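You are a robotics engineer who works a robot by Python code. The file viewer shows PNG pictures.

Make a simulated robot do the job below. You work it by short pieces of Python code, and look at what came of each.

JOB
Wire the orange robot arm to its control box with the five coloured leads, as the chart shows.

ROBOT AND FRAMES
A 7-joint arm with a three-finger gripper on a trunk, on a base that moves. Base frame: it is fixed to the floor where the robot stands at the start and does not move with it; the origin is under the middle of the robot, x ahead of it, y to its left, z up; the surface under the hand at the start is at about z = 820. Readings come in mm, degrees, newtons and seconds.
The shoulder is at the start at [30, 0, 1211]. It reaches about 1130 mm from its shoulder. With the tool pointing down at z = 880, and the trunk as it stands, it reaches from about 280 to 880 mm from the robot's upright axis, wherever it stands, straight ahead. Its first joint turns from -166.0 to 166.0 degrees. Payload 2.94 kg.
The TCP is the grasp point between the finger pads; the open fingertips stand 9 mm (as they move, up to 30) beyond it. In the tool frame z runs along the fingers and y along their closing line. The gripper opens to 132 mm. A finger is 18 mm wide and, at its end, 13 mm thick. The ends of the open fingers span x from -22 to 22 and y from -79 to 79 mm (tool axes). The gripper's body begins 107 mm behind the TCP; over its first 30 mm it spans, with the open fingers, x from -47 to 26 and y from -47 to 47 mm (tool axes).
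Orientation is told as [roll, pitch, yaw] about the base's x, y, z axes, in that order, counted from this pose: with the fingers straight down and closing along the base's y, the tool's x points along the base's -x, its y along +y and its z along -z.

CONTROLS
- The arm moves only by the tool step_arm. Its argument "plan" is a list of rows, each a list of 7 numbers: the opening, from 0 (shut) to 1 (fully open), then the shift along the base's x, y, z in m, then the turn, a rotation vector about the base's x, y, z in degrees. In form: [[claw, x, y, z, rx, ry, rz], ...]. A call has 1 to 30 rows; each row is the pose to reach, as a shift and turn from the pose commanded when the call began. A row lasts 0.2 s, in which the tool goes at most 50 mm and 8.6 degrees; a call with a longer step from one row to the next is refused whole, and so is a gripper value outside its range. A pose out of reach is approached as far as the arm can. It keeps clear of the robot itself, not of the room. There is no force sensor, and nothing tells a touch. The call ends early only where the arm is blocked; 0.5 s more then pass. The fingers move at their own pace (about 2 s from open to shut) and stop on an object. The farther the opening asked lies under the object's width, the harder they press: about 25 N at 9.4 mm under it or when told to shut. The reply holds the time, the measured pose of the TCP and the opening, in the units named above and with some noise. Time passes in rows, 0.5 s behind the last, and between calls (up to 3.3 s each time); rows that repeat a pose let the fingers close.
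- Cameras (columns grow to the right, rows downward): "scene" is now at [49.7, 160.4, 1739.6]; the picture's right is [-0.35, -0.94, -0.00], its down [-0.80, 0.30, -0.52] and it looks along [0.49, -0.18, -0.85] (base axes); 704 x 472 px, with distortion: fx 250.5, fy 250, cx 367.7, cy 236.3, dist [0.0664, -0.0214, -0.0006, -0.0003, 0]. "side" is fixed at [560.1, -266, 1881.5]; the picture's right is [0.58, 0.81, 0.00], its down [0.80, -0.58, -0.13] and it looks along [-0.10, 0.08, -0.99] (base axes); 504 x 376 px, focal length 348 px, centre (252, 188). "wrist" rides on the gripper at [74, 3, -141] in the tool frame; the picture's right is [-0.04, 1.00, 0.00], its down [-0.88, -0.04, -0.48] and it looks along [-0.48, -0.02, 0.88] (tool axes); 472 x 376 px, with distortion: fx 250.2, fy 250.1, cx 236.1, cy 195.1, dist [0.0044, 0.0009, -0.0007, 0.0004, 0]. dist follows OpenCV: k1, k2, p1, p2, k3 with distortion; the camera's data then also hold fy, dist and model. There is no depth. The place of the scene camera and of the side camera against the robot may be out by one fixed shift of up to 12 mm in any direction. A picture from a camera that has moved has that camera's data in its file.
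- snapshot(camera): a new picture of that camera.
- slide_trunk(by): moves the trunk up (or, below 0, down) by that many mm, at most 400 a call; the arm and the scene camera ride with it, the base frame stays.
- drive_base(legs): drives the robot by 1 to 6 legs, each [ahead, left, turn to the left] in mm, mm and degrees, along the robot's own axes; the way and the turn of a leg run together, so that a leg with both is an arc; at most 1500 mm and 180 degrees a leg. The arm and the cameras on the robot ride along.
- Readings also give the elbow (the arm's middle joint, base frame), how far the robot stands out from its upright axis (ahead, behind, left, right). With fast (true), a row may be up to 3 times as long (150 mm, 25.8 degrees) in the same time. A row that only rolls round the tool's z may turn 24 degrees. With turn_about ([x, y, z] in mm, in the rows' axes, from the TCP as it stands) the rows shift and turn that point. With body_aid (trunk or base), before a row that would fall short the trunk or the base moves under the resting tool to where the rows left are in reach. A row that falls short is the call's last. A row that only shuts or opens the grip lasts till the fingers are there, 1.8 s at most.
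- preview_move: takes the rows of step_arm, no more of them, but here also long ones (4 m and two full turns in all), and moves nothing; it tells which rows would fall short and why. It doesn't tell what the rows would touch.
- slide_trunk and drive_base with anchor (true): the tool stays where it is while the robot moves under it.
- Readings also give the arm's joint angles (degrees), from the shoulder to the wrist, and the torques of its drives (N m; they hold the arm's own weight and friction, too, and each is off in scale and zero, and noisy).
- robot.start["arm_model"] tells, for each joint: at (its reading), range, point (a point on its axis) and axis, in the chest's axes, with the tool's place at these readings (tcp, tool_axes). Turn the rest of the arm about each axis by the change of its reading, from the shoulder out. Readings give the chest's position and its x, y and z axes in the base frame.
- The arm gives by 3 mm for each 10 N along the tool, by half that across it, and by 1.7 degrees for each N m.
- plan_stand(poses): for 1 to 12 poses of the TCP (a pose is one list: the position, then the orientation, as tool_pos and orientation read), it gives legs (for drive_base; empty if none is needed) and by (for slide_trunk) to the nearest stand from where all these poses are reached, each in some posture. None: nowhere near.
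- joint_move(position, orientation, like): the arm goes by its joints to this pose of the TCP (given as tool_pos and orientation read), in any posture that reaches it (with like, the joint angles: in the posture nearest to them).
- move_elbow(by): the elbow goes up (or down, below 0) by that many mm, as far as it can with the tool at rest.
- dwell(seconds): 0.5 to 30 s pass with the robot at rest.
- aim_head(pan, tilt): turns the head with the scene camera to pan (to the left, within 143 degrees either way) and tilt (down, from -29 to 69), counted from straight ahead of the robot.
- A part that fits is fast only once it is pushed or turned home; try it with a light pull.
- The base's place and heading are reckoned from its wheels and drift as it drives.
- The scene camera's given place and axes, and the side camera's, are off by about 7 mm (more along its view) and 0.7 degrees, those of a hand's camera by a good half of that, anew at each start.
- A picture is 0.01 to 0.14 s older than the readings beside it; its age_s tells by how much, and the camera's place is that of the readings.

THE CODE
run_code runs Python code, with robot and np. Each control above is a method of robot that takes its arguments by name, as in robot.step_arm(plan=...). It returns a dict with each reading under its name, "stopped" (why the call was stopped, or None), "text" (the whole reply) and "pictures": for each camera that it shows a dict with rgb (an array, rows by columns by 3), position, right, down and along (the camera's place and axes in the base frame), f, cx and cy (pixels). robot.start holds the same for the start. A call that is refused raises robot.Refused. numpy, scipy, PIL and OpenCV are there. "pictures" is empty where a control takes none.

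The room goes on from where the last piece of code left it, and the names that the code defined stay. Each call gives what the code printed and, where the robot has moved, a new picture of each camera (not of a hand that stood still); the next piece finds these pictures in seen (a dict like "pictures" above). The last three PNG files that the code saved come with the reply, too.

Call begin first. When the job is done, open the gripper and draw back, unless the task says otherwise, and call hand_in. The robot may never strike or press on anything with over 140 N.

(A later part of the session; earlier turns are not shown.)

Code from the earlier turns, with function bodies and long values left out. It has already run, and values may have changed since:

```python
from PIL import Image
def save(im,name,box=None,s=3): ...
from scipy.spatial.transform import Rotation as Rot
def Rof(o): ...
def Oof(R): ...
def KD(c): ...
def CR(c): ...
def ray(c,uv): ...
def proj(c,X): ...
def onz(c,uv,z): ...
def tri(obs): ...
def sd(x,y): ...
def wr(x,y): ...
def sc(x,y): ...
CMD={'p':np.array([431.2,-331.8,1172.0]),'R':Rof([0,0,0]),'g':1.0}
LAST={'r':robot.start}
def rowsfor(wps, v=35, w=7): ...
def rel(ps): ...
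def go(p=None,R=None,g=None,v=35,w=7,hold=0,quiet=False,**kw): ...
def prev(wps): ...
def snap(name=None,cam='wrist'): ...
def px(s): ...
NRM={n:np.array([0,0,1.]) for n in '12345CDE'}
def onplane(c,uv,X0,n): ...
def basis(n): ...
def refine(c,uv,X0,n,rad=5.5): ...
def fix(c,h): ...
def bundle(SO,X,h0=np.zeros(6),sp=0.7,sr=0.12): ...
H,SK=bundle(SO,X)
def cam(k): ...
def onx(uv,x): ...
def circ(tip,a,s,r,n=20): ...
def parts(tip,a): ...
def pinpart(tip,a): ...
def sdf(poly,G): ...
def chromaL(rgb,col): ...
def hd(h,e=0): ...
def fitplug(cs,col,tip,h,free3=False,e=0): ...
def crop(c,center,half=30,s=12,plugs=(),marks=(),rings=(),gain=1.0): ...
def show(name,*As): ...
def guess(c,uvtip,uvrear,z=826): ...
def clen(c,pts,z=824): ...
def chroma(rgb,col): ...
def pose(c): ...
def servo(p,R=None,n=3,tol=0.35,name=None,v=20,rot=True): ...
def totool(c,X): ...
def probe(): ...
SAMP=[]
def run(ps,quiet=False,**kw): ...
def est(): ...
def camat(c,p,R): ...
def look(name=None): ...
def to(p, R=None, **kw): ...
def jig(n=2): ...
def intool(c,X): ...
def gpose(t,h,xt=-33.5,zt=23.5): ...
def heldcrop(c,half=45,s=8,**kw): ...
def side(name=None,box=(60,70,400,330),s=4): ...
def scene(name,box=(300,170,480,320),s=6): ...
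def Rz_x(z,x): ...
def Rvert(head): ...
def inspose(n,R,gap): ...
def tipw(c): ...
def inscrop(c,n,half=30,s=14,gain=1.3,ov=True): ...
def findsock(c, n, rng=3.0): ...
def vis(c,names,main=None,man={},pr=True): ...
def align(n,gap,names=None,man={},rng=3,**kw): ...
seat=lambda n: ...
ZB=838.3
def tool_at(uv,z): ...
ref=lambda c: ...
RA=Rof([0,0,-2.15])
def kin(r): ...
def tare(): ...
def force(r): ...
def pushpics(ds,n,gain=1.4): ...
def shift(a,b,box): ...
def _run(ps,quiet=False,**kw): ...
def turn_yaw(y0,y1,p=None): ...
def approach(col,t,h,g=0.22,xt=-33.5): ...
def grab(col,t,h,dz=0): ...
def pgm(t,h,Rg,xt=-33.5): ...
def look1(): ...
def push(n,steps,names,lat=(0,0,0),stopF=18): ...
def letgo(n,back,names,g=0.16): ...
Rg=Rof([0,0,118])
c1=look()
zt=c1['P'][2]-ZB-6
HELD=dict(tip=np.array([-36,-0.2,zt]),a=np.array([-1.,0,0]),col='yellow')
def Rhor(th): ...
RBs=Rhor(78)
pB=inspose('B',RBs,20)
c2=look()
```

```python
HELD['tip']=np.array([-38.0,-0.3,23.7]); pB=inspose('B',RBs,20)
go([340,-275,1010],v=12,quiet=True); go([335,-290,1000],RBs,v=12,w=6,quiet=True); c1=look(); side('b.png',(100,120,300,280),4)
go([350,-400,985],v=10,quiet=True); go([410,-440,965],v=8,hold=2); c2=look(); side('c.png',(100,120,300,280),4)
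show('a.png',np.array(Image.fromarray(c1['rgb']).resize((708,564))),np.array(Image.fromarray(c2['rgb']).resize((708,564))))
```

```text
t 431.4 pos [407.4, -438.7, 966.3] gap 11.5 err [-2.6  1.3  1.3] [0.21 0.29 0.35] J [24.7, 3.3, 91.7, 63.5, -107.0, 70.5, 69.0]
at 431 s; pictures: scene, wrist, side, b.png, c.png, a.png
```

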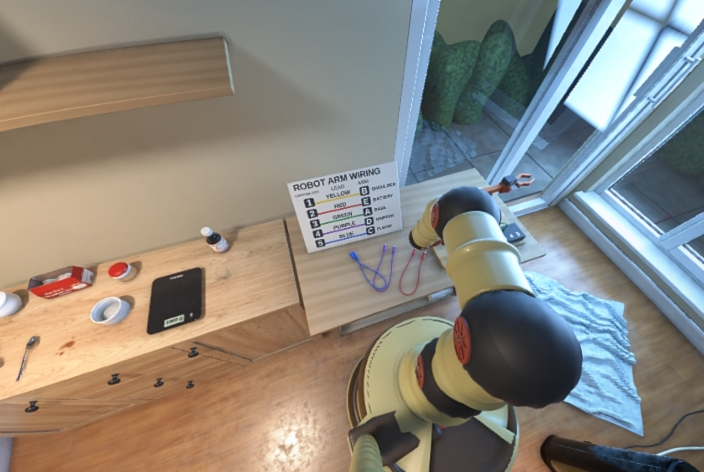

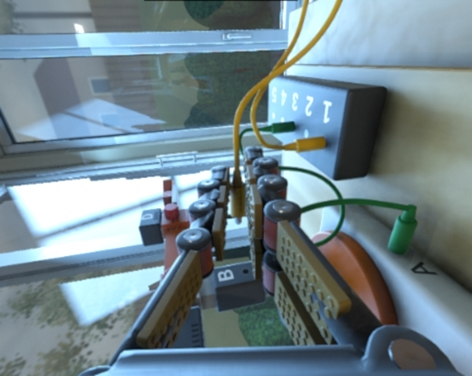

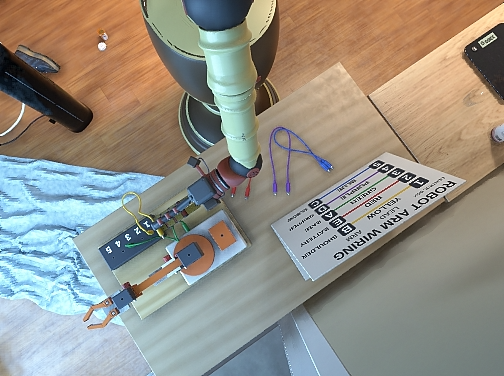

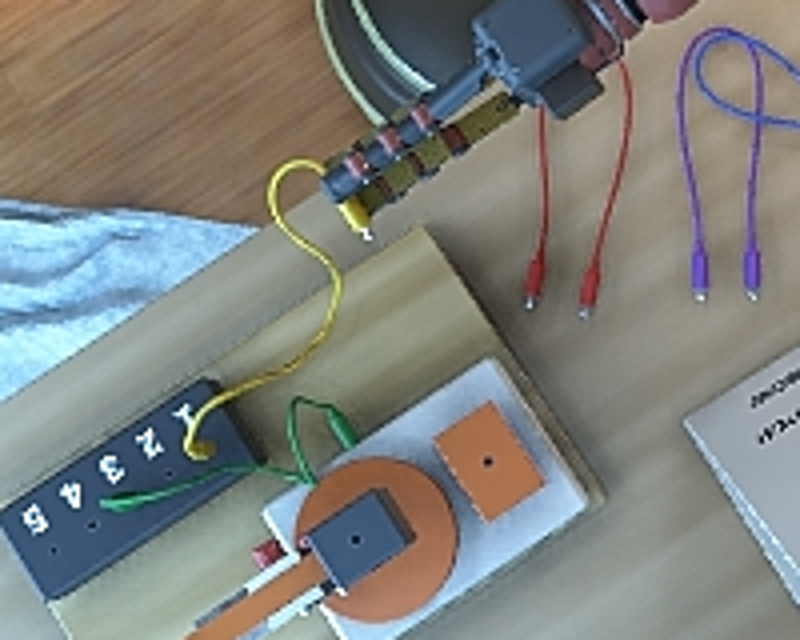

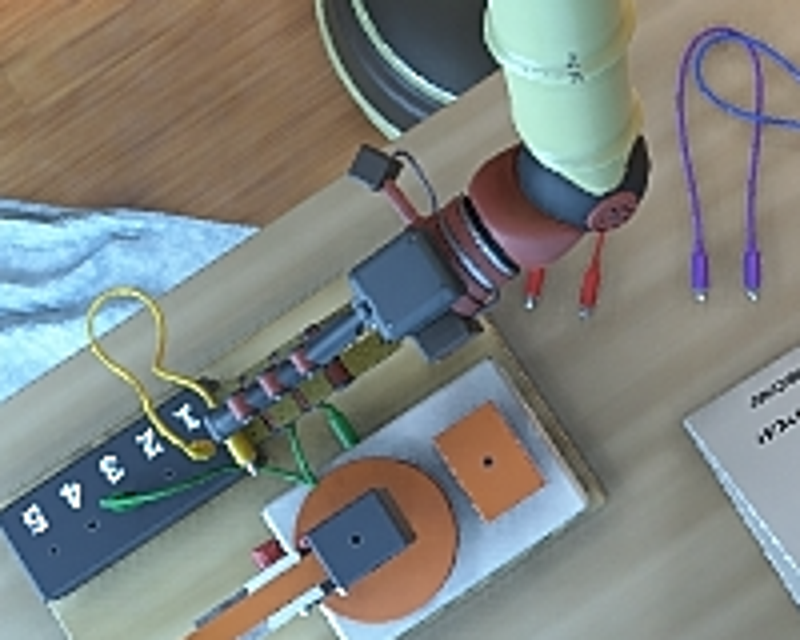

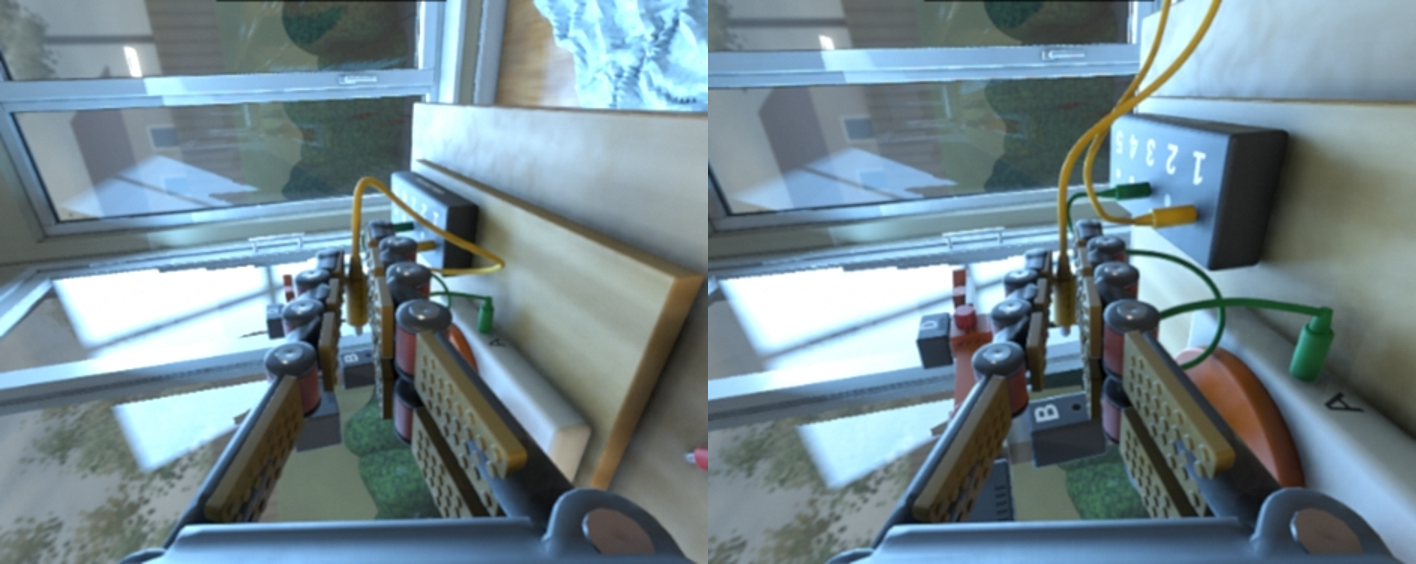

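```python
to(inspose('B',RBs,25),RBs,v=8); look(); jig(1); align('B',12,['B']); c=look(); d=vis(c,['B'],'B'); print(tipw(d)-SK['B'])
show('a.png',inscrop(d,'B',half=24,s=15,gain=1.5),inscrop(d,'B',half=24,s=15,ov=False,gain=1.5))
```

```text
sock B [238.3 248.5] pred [238.51 248.58] q 0.99
  corr [ 0.06  0.07 -0.14  0.    0.01  0.  ]
tip-sock [-24.59   0.26  -0.75] move [12.6   0.19  0.75]
  sock B [238.14 236.14] pred [238.28 235.58] q 0.99
  corr [-0.33 -0.21 -0.17  0.    0.01 -0.01]
[-12.01   0.09  -0.34]
at 435 s; pictures: scene, wrist, side, a.png
```

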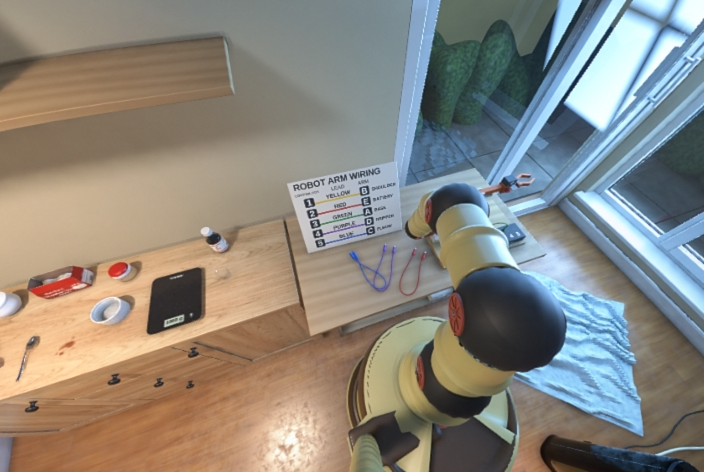

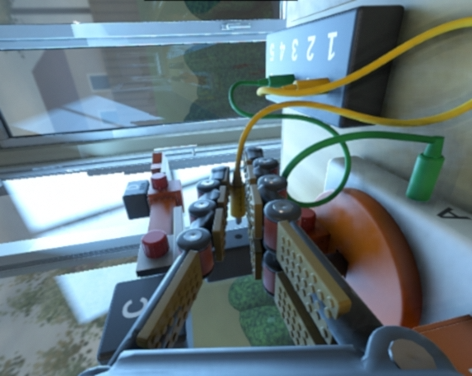

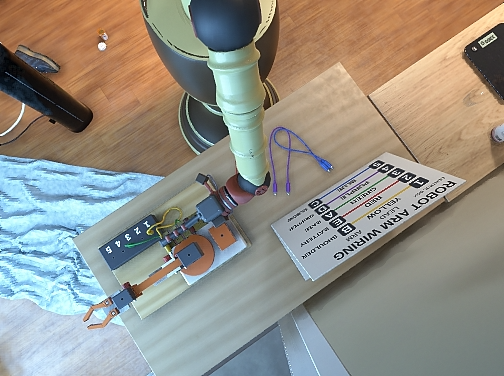

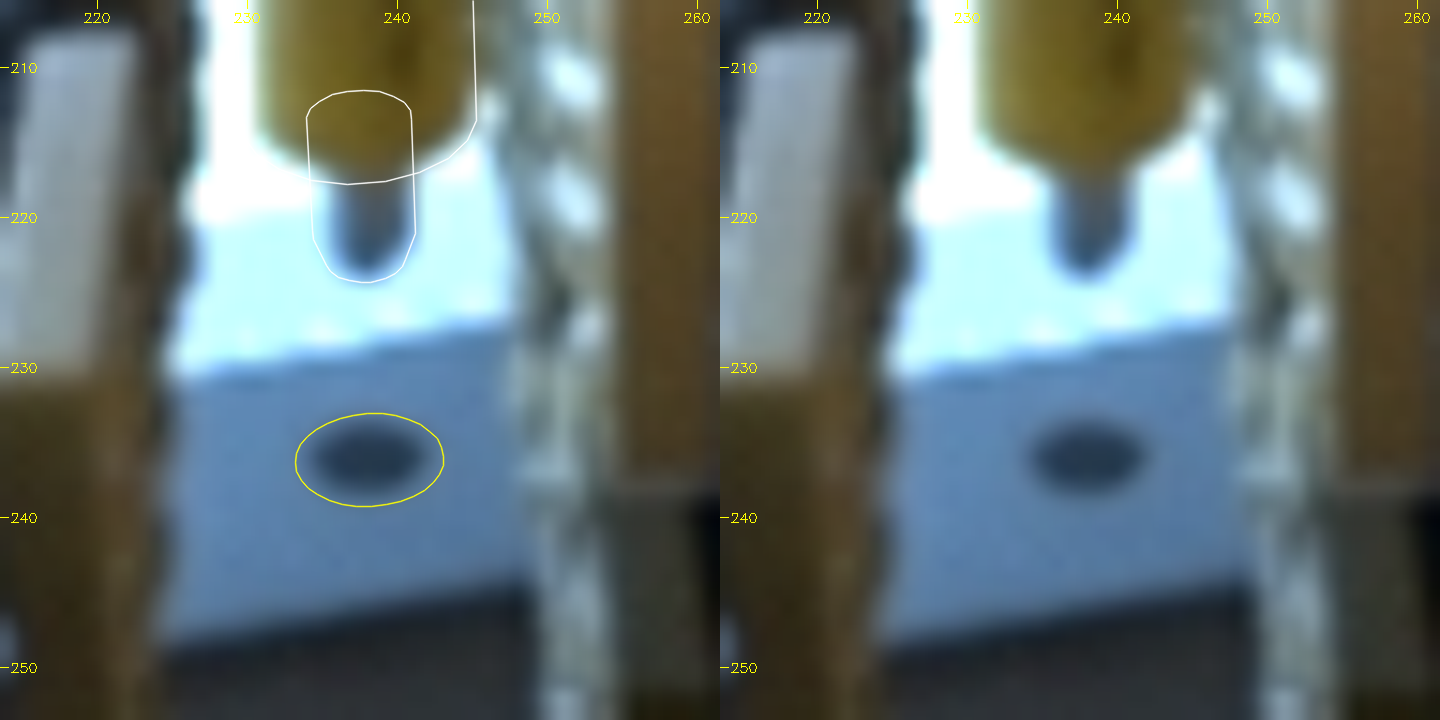

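```python
HELD['tip']=np.array([-38.0,-0.1,23.7])
align('B',5,['B']); c=look(); d0=vis(c,['B'],'B'); e=tipw(d0)-SK['B']; l=e-NRM['B']*(e@NRM['B']); print(e,l)
_vis=vis
def vis(c,names,main=None,man={},pr=True): return _vis(c,names,main,man,pr) if names else c
tare(); ds=push('B',[3,3,3],[],lat=-l,stopF=9); pushpics(ds,'B')
for d in ds: print(shift(d0,d,(138,222,170,252)),shift(d0,d,(405,130,450,195)))
```

```text
sock B [238.15 236.14] pred [238.28 235.58] q 0.99
  corr [-0.33 -0.21 -0.17  0.    0.01 -0.01]
tip-sock [-12.     0.13  -0.53] move [7.01 0.06 0.53]
  sock B [238.07 228.89] pred [238.26 228.47] q 0.99
  corr [-0.25 -0.14 -0.19  0.    0.01 -0.01]
[-5.49  0.79 -0.14] [ 0.02  0.58 -0.14]
step 3.0 depth -2.45 lat [ 0.06  1.59 -0.05] Fax 0.5 F [ 0.5   0.19 -0.17] gap 11.5
step 3.0 depth 0.91 lat [-0.   -0.02  0.05] Fax 1.1 F [1.17 2.08 0.45] gap 11.5
step 3.0 depth 2.35 lat [-0.01 -0.22 -0.3 ] Fax 3.4 F [ 3.39 -0.09  2.16] gap 11.5
[-1.61 -3.96] [ 1.28 -5.92]
[-2.09 -7.09] [  4.79 -10.91]
[-2.45 -9.08] [  5.78 -13.36]
at 439 s; pictures: scene, wrist, side, a.png
```

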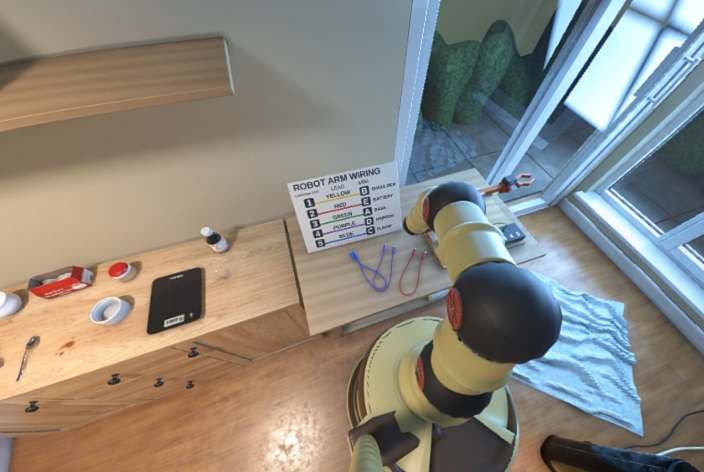

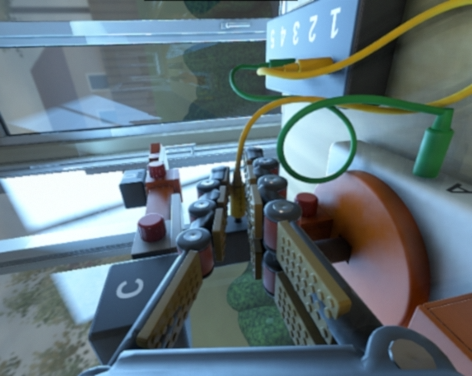

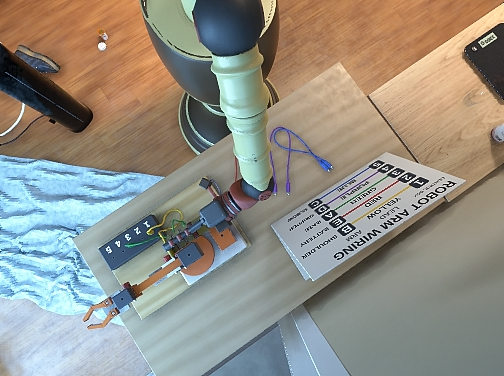

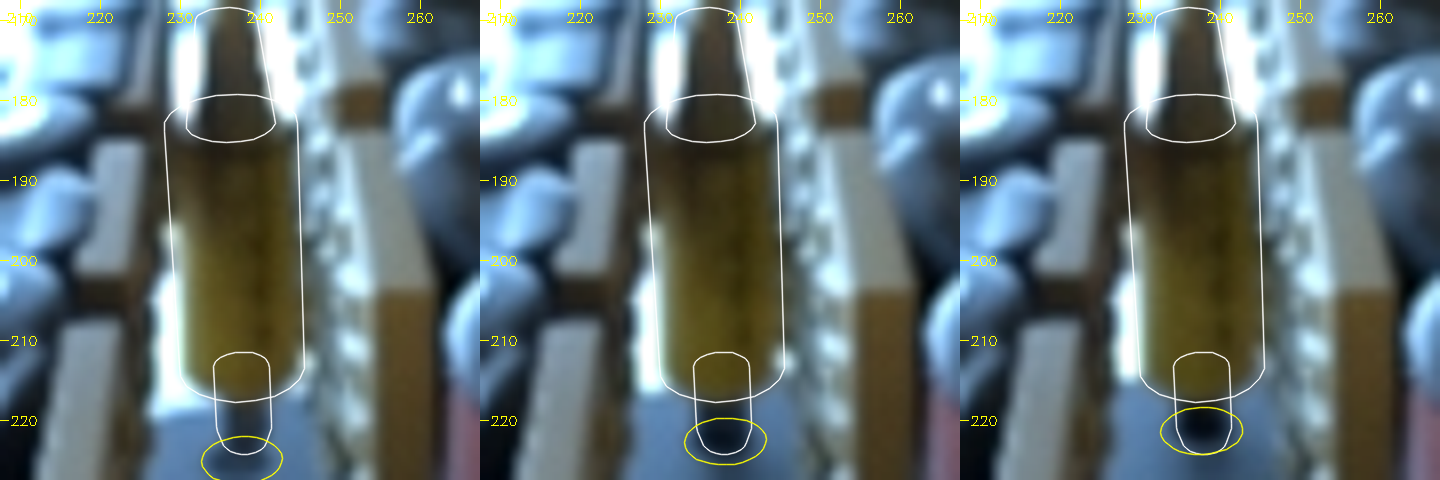

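```python
d1=ds[-1]; ds=push('B',[3,2.5,2,1.5,1.5,1.2,1.2],[],stopF=17); pushpics(ds,'B')
for d in ds: print(shift(d1,d,(136,212,168,243)),shift(d1,d,(412,125,455,180)))
```

```text
step 3.0 depth 4.69 lat [0.01 0.18 0.78] Fax 6.9 F [ 6.89 -0.74  1.76] gap 11.5
step 2.5 depth 5.63 lat [0.01 0.39 0.23] Fax 10.0 F [ 9.96 -0.29  1.01] gap 11.5
step 2.0 depth 8.99 lat [-0.01 -0.15  0.42] Fax 9.1 F [ 8.93 -3.54  0.31] gap 11.5
step 1.5 depth 9.43 lat [0.   0.07 0.39] Fax 8.5 F [ 8.47 -0.59  1.07] gap 11.5
step 1.5 depth 9.56 lat [0.01 0.19 0.51] Fax 10.3 F [10.29  0.05  1.03] gap 11.5
step 1.2 depth 9.59 lat [0.01 0.15 0.53] Fax 11.3 F [11.26 -0.33  0.7 ] gap 11.5
step 1.2 depth 9.48 lat [-0.01 -0.34  0.38] Fax 13.6 F [13.64 -0.58  0.36] gap 11.5
[-0.56 -2.46] [ 0.85 -4.08]
[-0.83 -3.7 ] [ 1.28 -6.37]
[-1.67 -7.14] [  3.31 -11.78]
[-1.79 -7.71] [  3.61 -12.63]
[-2.  -8.6] [  3.99 -14.27]
[-1.98 -8.64] [  3.9  -14.21]
[-2.   -8.67] [  3.86 -14.24]
at 445 s; pictures: scene, wrist, side, a.png
```

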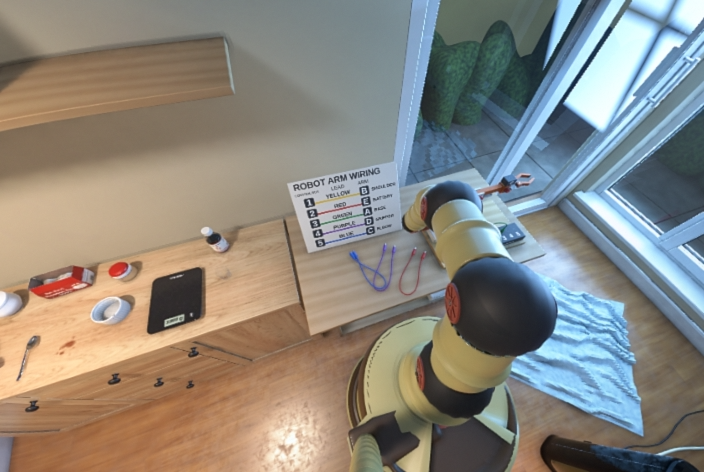

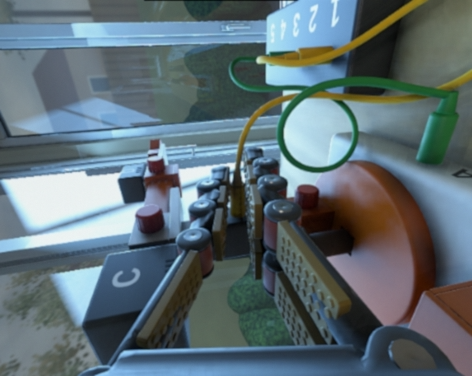

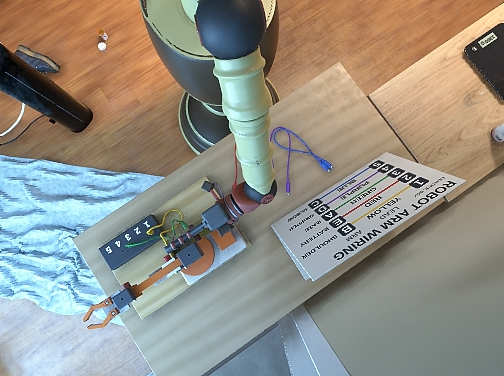

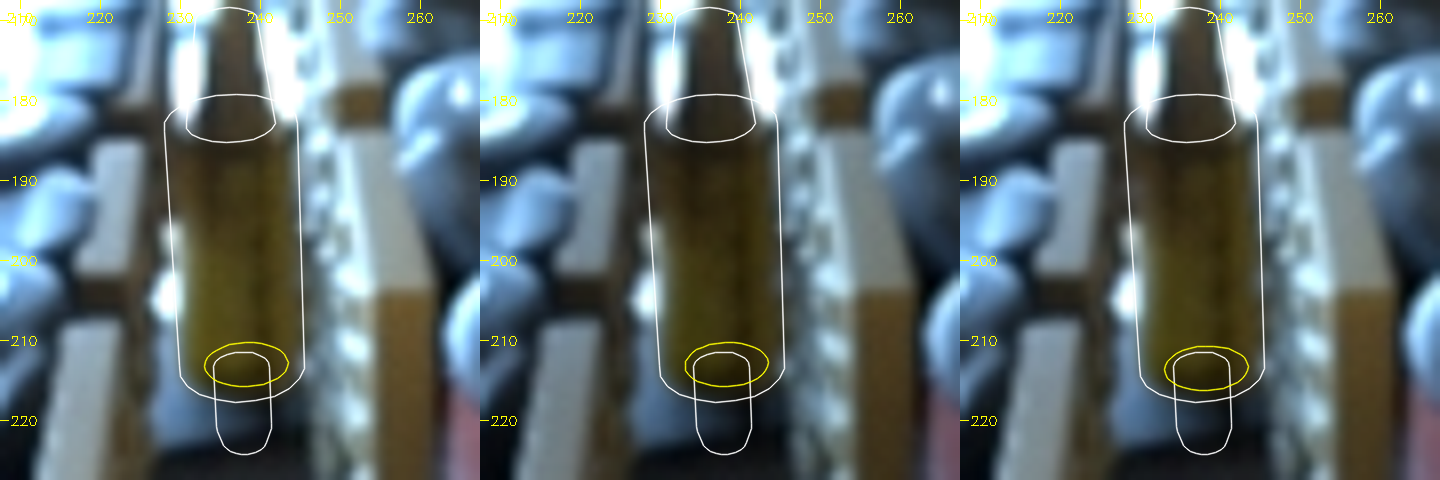

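```python
def pulltest(n,names,box=None,ref_=None,target=-3.0):
    d_=ref_
    for s in [-3.5,-1.5,-1,-1,-0.8,-0.8,-0.8,-0.8]:
        d=push(n,[s],names)[0]; fa=-force(LAST['r'])@NRM[n]
        if box: print('   pic',shift(d_,d,box))
        if fa<target: break
    push(n,[1.2],names)
pulltest('B',[],(134,203,166,234),ds[-1])
go(g=0.17,hold=2,quiet=True); SAMP.clear(); go(CMD['p']+NRM['B']*2,quiet=True); go(CMD['p']-CMD['R'][:,2]*40,v=8,hold=2,quiet=True); look(); d=look()
show('a.png',crop(d,proj(d,SK['B']+NRM['B']*12),half=31,s=10,plugs=[seat('B')],gain=1.3))
```

```text
step -3.5 depth 9.62 lat [0.01 0.21 0.01] Fax 10.1 F [10.04 -1.27 -1.2 ] gap 11.5
   pic [-0.16  0.19]
step -1.5 depth 9.25 lat [-0.01 -0.27  0.27] Fax 6.0 F [ 5.96 -0.94 -0.55] gap 11.5
   pic [-0.19  0.24]
step -1.0 depth 9.24 lat [0.   0.05 0.13] Fax 3.4 F [3.39 0.24 0.16] gap 11.5
   pic [-0.17  0.33]
step -1.0 depth 9.26 lat [0.   0.03 0.14] Fax 0.8 F [0.82 1.71 0.68] gap 11.5
   pic [-0.19  0.39]
step -0.8 depth 9.91 lat [0.   0.04 0.45] Fax -1.1 F [-1.1  -0.07  0.29] gap 11.5
   pic [-0.16  0.51]
step -0.8 depth 9.93 lat [-0.02 -0.43  0.05] Fax -3.9 F [-3.81  2.6  -0.82] gap 11.5
   pic [-0.14  0.6 ]
step 1.2 depth 10.12 lat [-0.01 -0.15 -0.1 ] Fax -2.1 F [-2.07  2.11  0.62] gap 11.5
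at 453 s; pictures: scene, wrist, side, a.png
```

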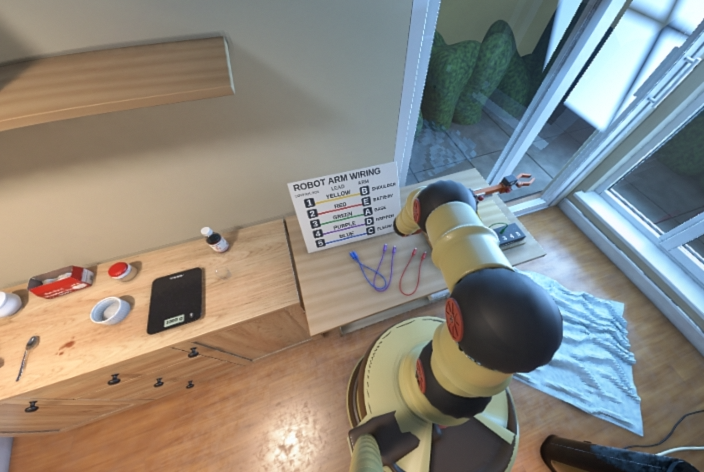

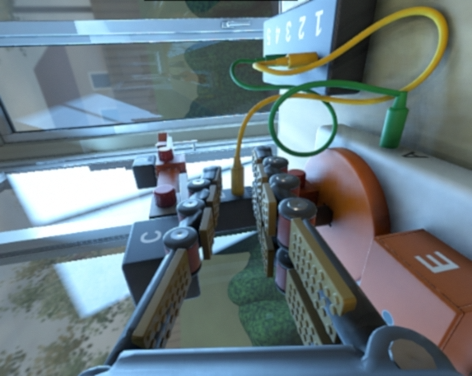

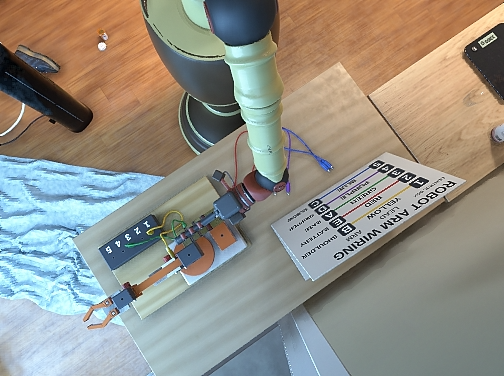

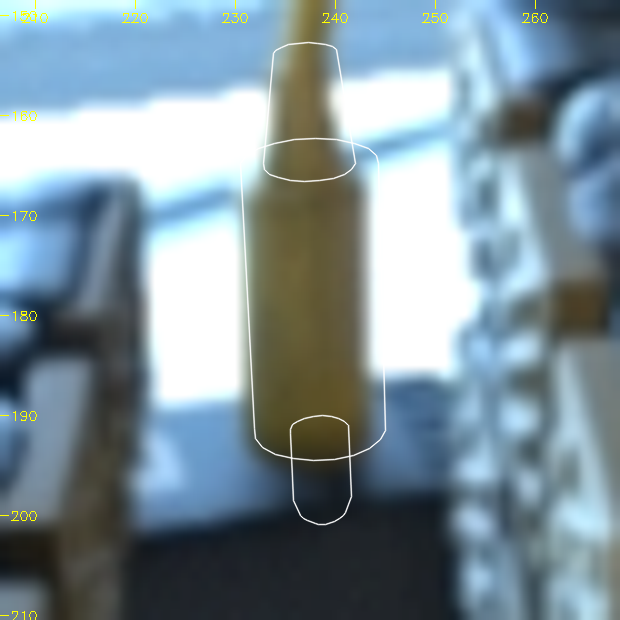

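```python
go(CMD['p']+[-30,40,30],v=15,quiet=True); go([420,-300,1050],[0,0,-20],v=20,quiet=True); go([420,-430,1090],[0,0,-2],g=0.9,hold=4); c=look('o1'); save(c,'a.png',None,3)
go([430,-240,1000],[0,0,-46],g=0.22,quiet=True)
for hE in (-2,-20,-40):
    RE=Rvert(hE); pE=SK['E']+[0,0,15]-RE@np.array([-34,0,23.7]); prev([([430,-240,1000],[0,0,-90]),(pE+[0,0,80],RE),(pE-[0,0,25],RE)])
```

```text
t 459.9 pos [418.8, -427.7, 1091.8] gap 118.5 err [-1.2  2.3  1.8] [-0.1  0.  -0. ] J [47.8, 4.1, 45.2, 76.3, 0.0, 54.1, -45.8]
every row is in reach
every row is in reach
would fall short: row 2, 3 (row 2: joint 3, 5 at its end (1 is at the shoulder); short by 17.0 mm and 21.0 degrees; the last pose is in reach with the trunk moved by -250.0 mm; with body_aid the robot looks for a place from which the rows are in reach)
at 462 s; pictures: scene, wrist, side, a.png
```

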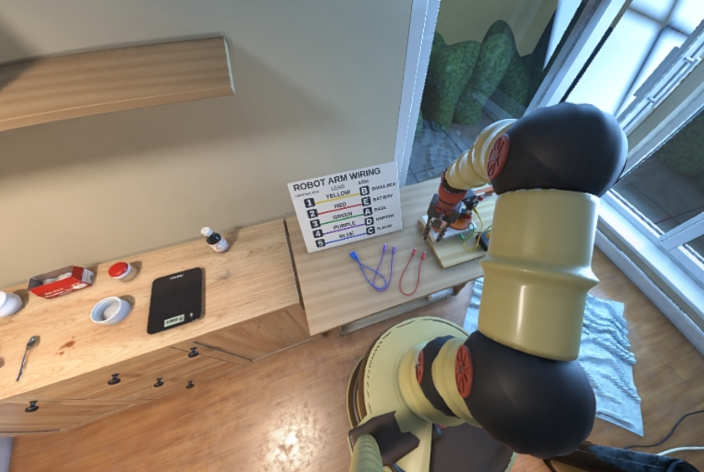

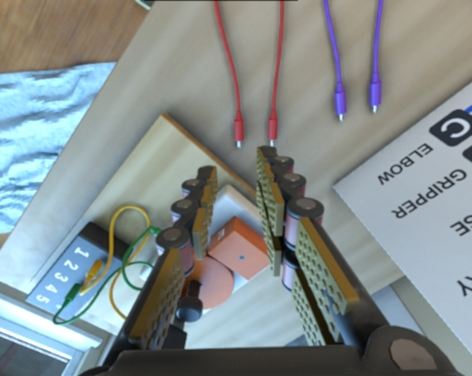

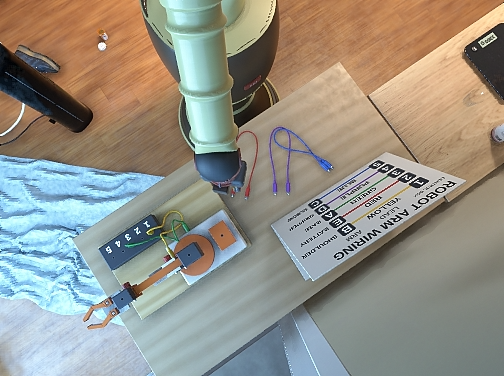

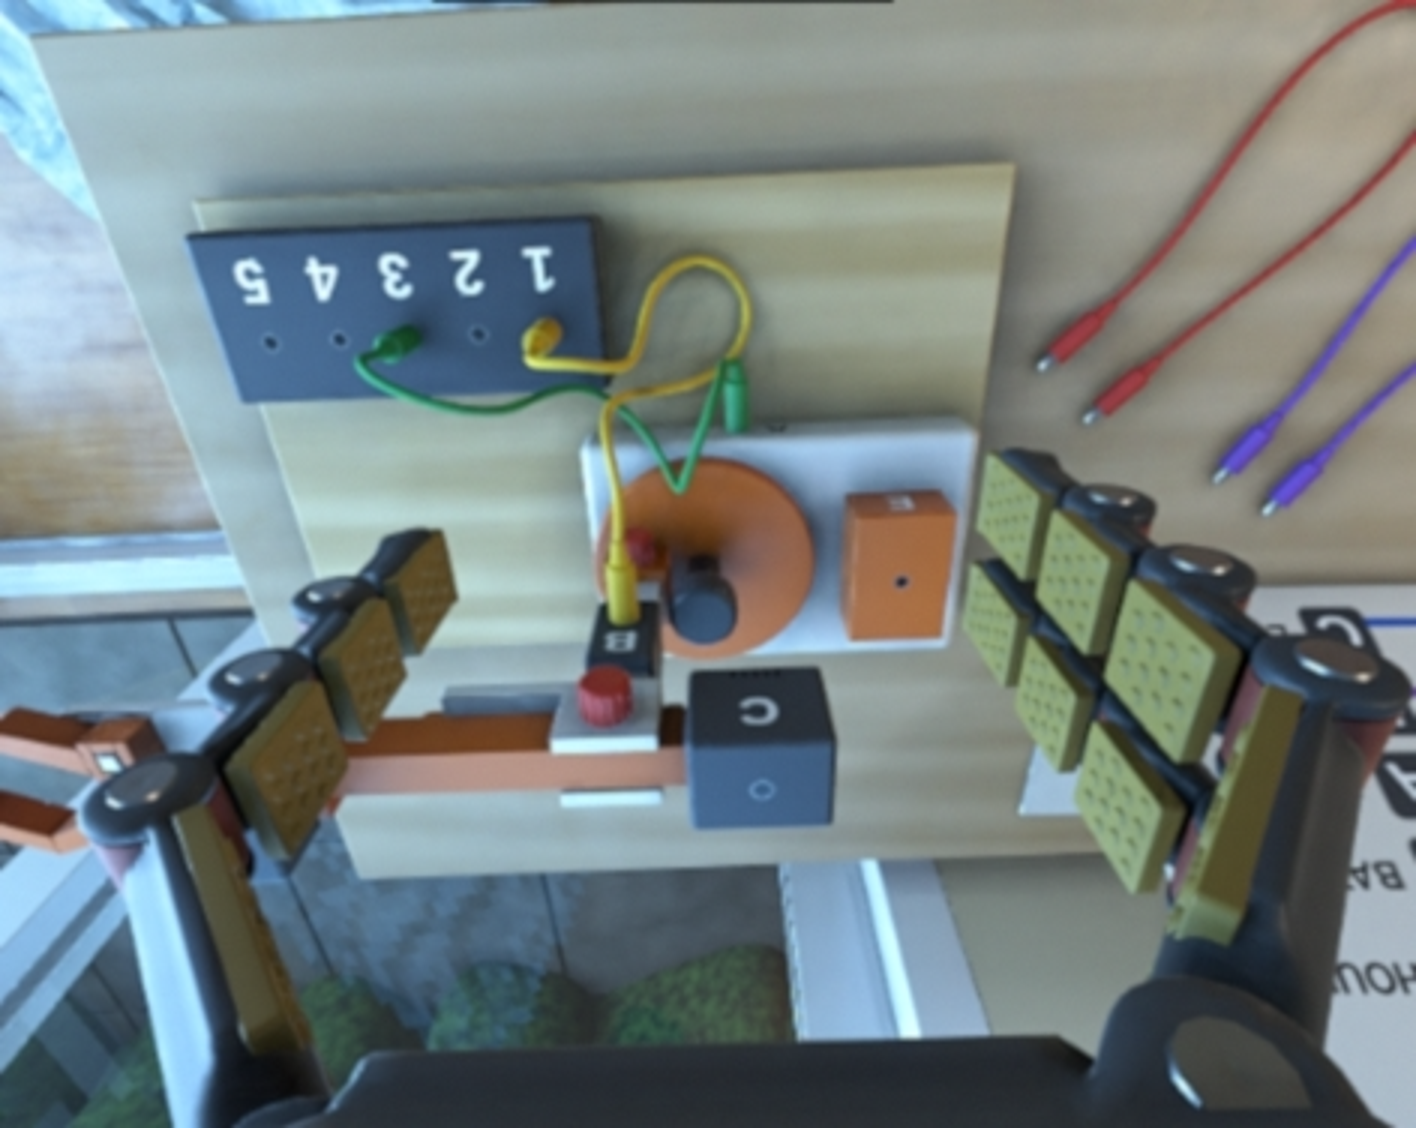

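```python
c=look(); t,h,_=fitplug([c],'red',[446.4,-254.7,826],-46.5)
t,h,c=approach('red',t,h,xt=-34.5)
```

```text
fit red [ 445.49 -253.45  826.  ] head -46.5  rms 0.23
fit red [ 445.47 -252.22  826.  ] head -46.3  rms 0.43
fit red [ 445.03 -252.66  826.  ] head -46.7  rms 0.47
fit red [ 445.37 -252.38  826.  ] head -46.6  rms 0.46
in tool [-34.75  -0.95  23.2 ]
at 467 s; pictures: scene, wrist, side, a.png
```

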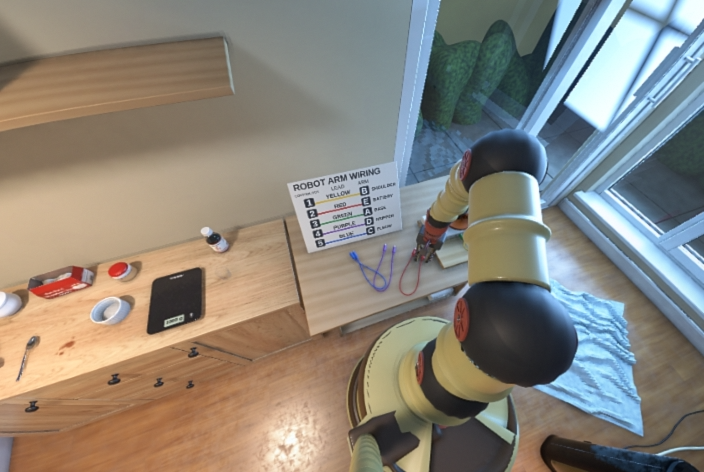

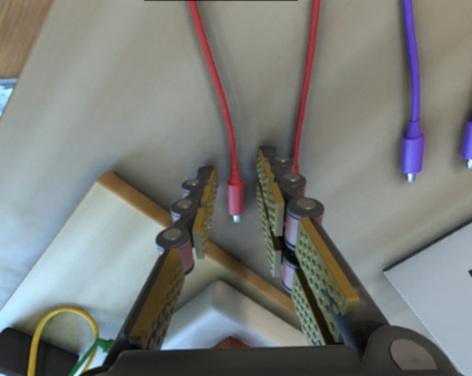

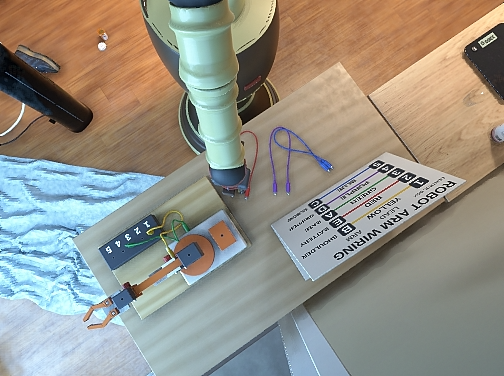

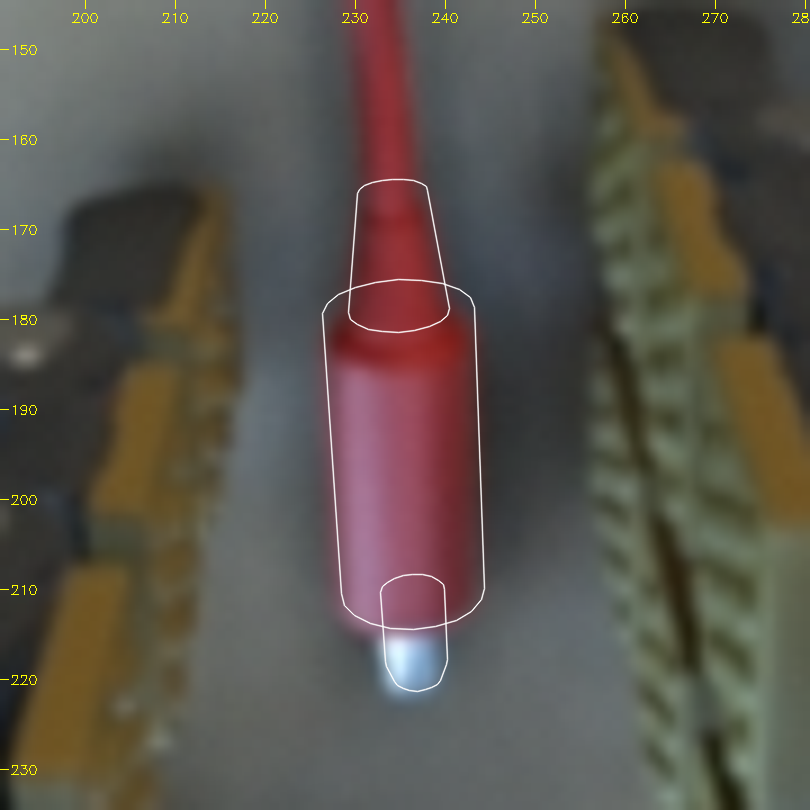

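```python
go(CMD['p']+CMD['R']@np.array([-0.5,-0.8,0]),hold=1,quiet=True)
c0=grab('red',t,h)
go(CMD['p']+[0,0,60],v=10,quiet=True); c1=look()
RE=Rvert(-12); pE=inspose('E',RE,15); print(pE)
go([450,-270,990],[0,0,-90],v=12,quiet=True); side('b.png',(140,100,340,280),4)
go([480,-310,1010],RE,v=12,w=6,hold=2); side('c.png',(140,100,340,280),4); c2=look()
show('a.png',*[heldcrop(k,half=40,s=6) for k in (c0,c1,c2)])
```

```text
t 469.9 pos [421.4, -227.7, 850.2] gap 11.9 err [-1.78  2.35  1.63] [ 0.21 -0.22  0.08] J [30.6, 7.7, 62.9, 87.3, 0.9, 21.7, 15.2]
held [-34.3   -0.2   23.93]
[ 502.12 -336.38  951.54]
t 479.0 pos [478.7, -307.9, 1012.0] gap 11.9 err [-1.3  2.1  2. ] [0.03 0.1  0.4 ] J [54.1, -4.0, 93.3, 81.9, 137.3, 83.5, 5.9]
at 479 s; pictures: scene, wrist, side, b.png, c.png, a.png
```

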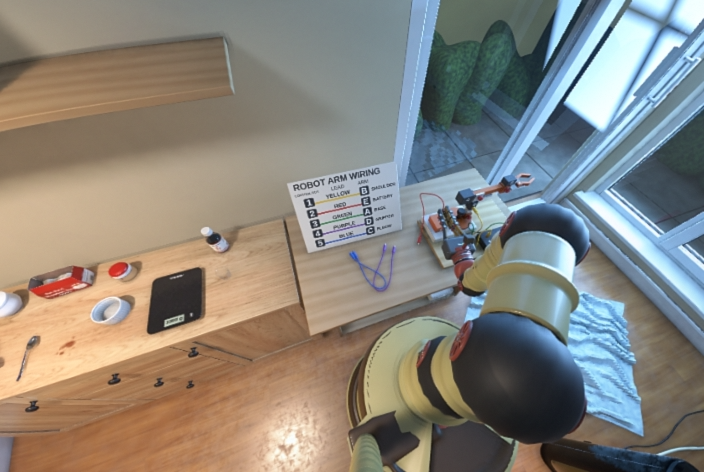

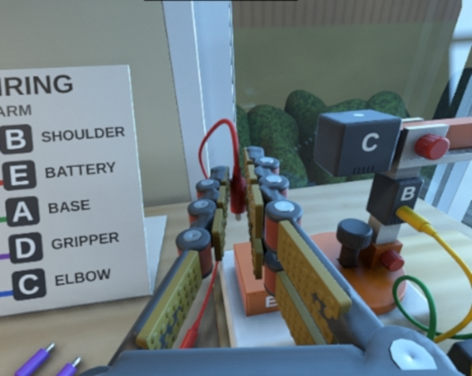

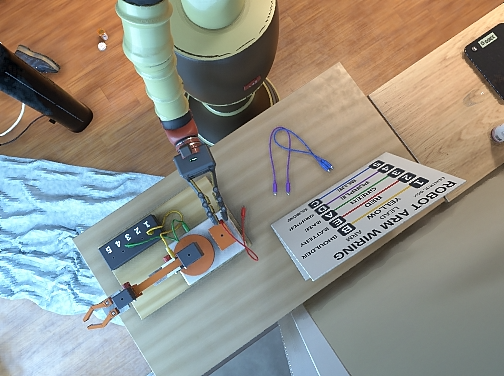

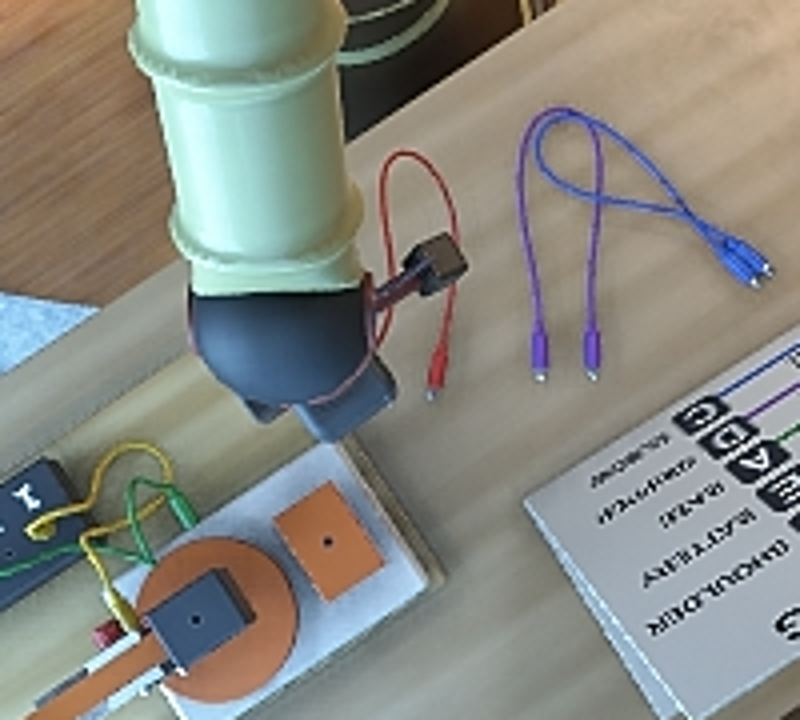

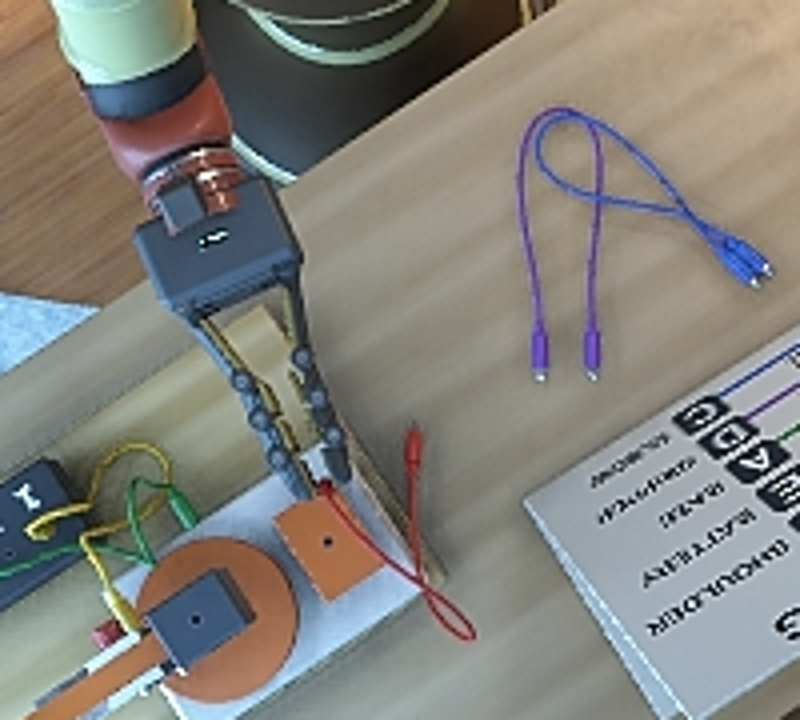

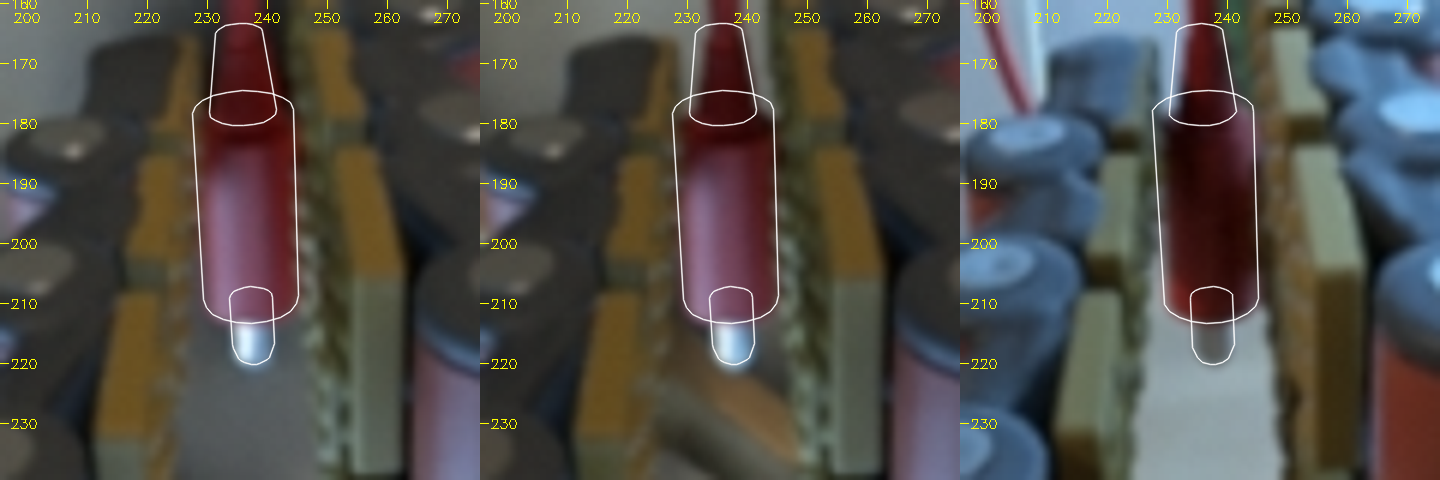

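```python
HELD['tip']=np.array([-34.7,-0.2,23.8])
r=prev([(inspose('E',RE,40),RE),(inspose('E',RE,-16),RE)])
assert 'every row' in r['text']
look(); to(inspose('E',RE,40),RE,v=12); look(); to(inspose('E',RE,20),RE,v=8); look(); jig(1)
LM=['C']; align('E',11,['E']); c=look(); d=vis(c,['E'],'E'); print(tipw(d)-SK['E'],LAST['r']['joint angles'])
show('a.png',inscrop(d,'E',half=24,s=15,gain=1.2),inscrop(d,'E',half=24,s=15,ov=False,gain=1.2)); side('b.png',(140,100,340,300),4)
```

```text
every row is in reach
  sock E [239.81 239.14] pred [239.21 240.16] q 0.99
  corr [-0.36  0.57 -0.58  0.03  0.03  0.01]
tip-sock [-1.04  1.1  19.9 ] move [ 1.04 -1.1  -8.9 ]
  sock E [237.12 230.34] pred [237.96 232.35] q 0.95
  corr [-1.01 -0.37 -1.23 -0.01  0.06 -0.01]
[-0.47 -0.87 10.17] [53.2, 11.4, 93.4, 67.2, 138.6, 84.0, 5.2]
at 484 s; pictures: scene, wrist, side, a.png, b.png
```

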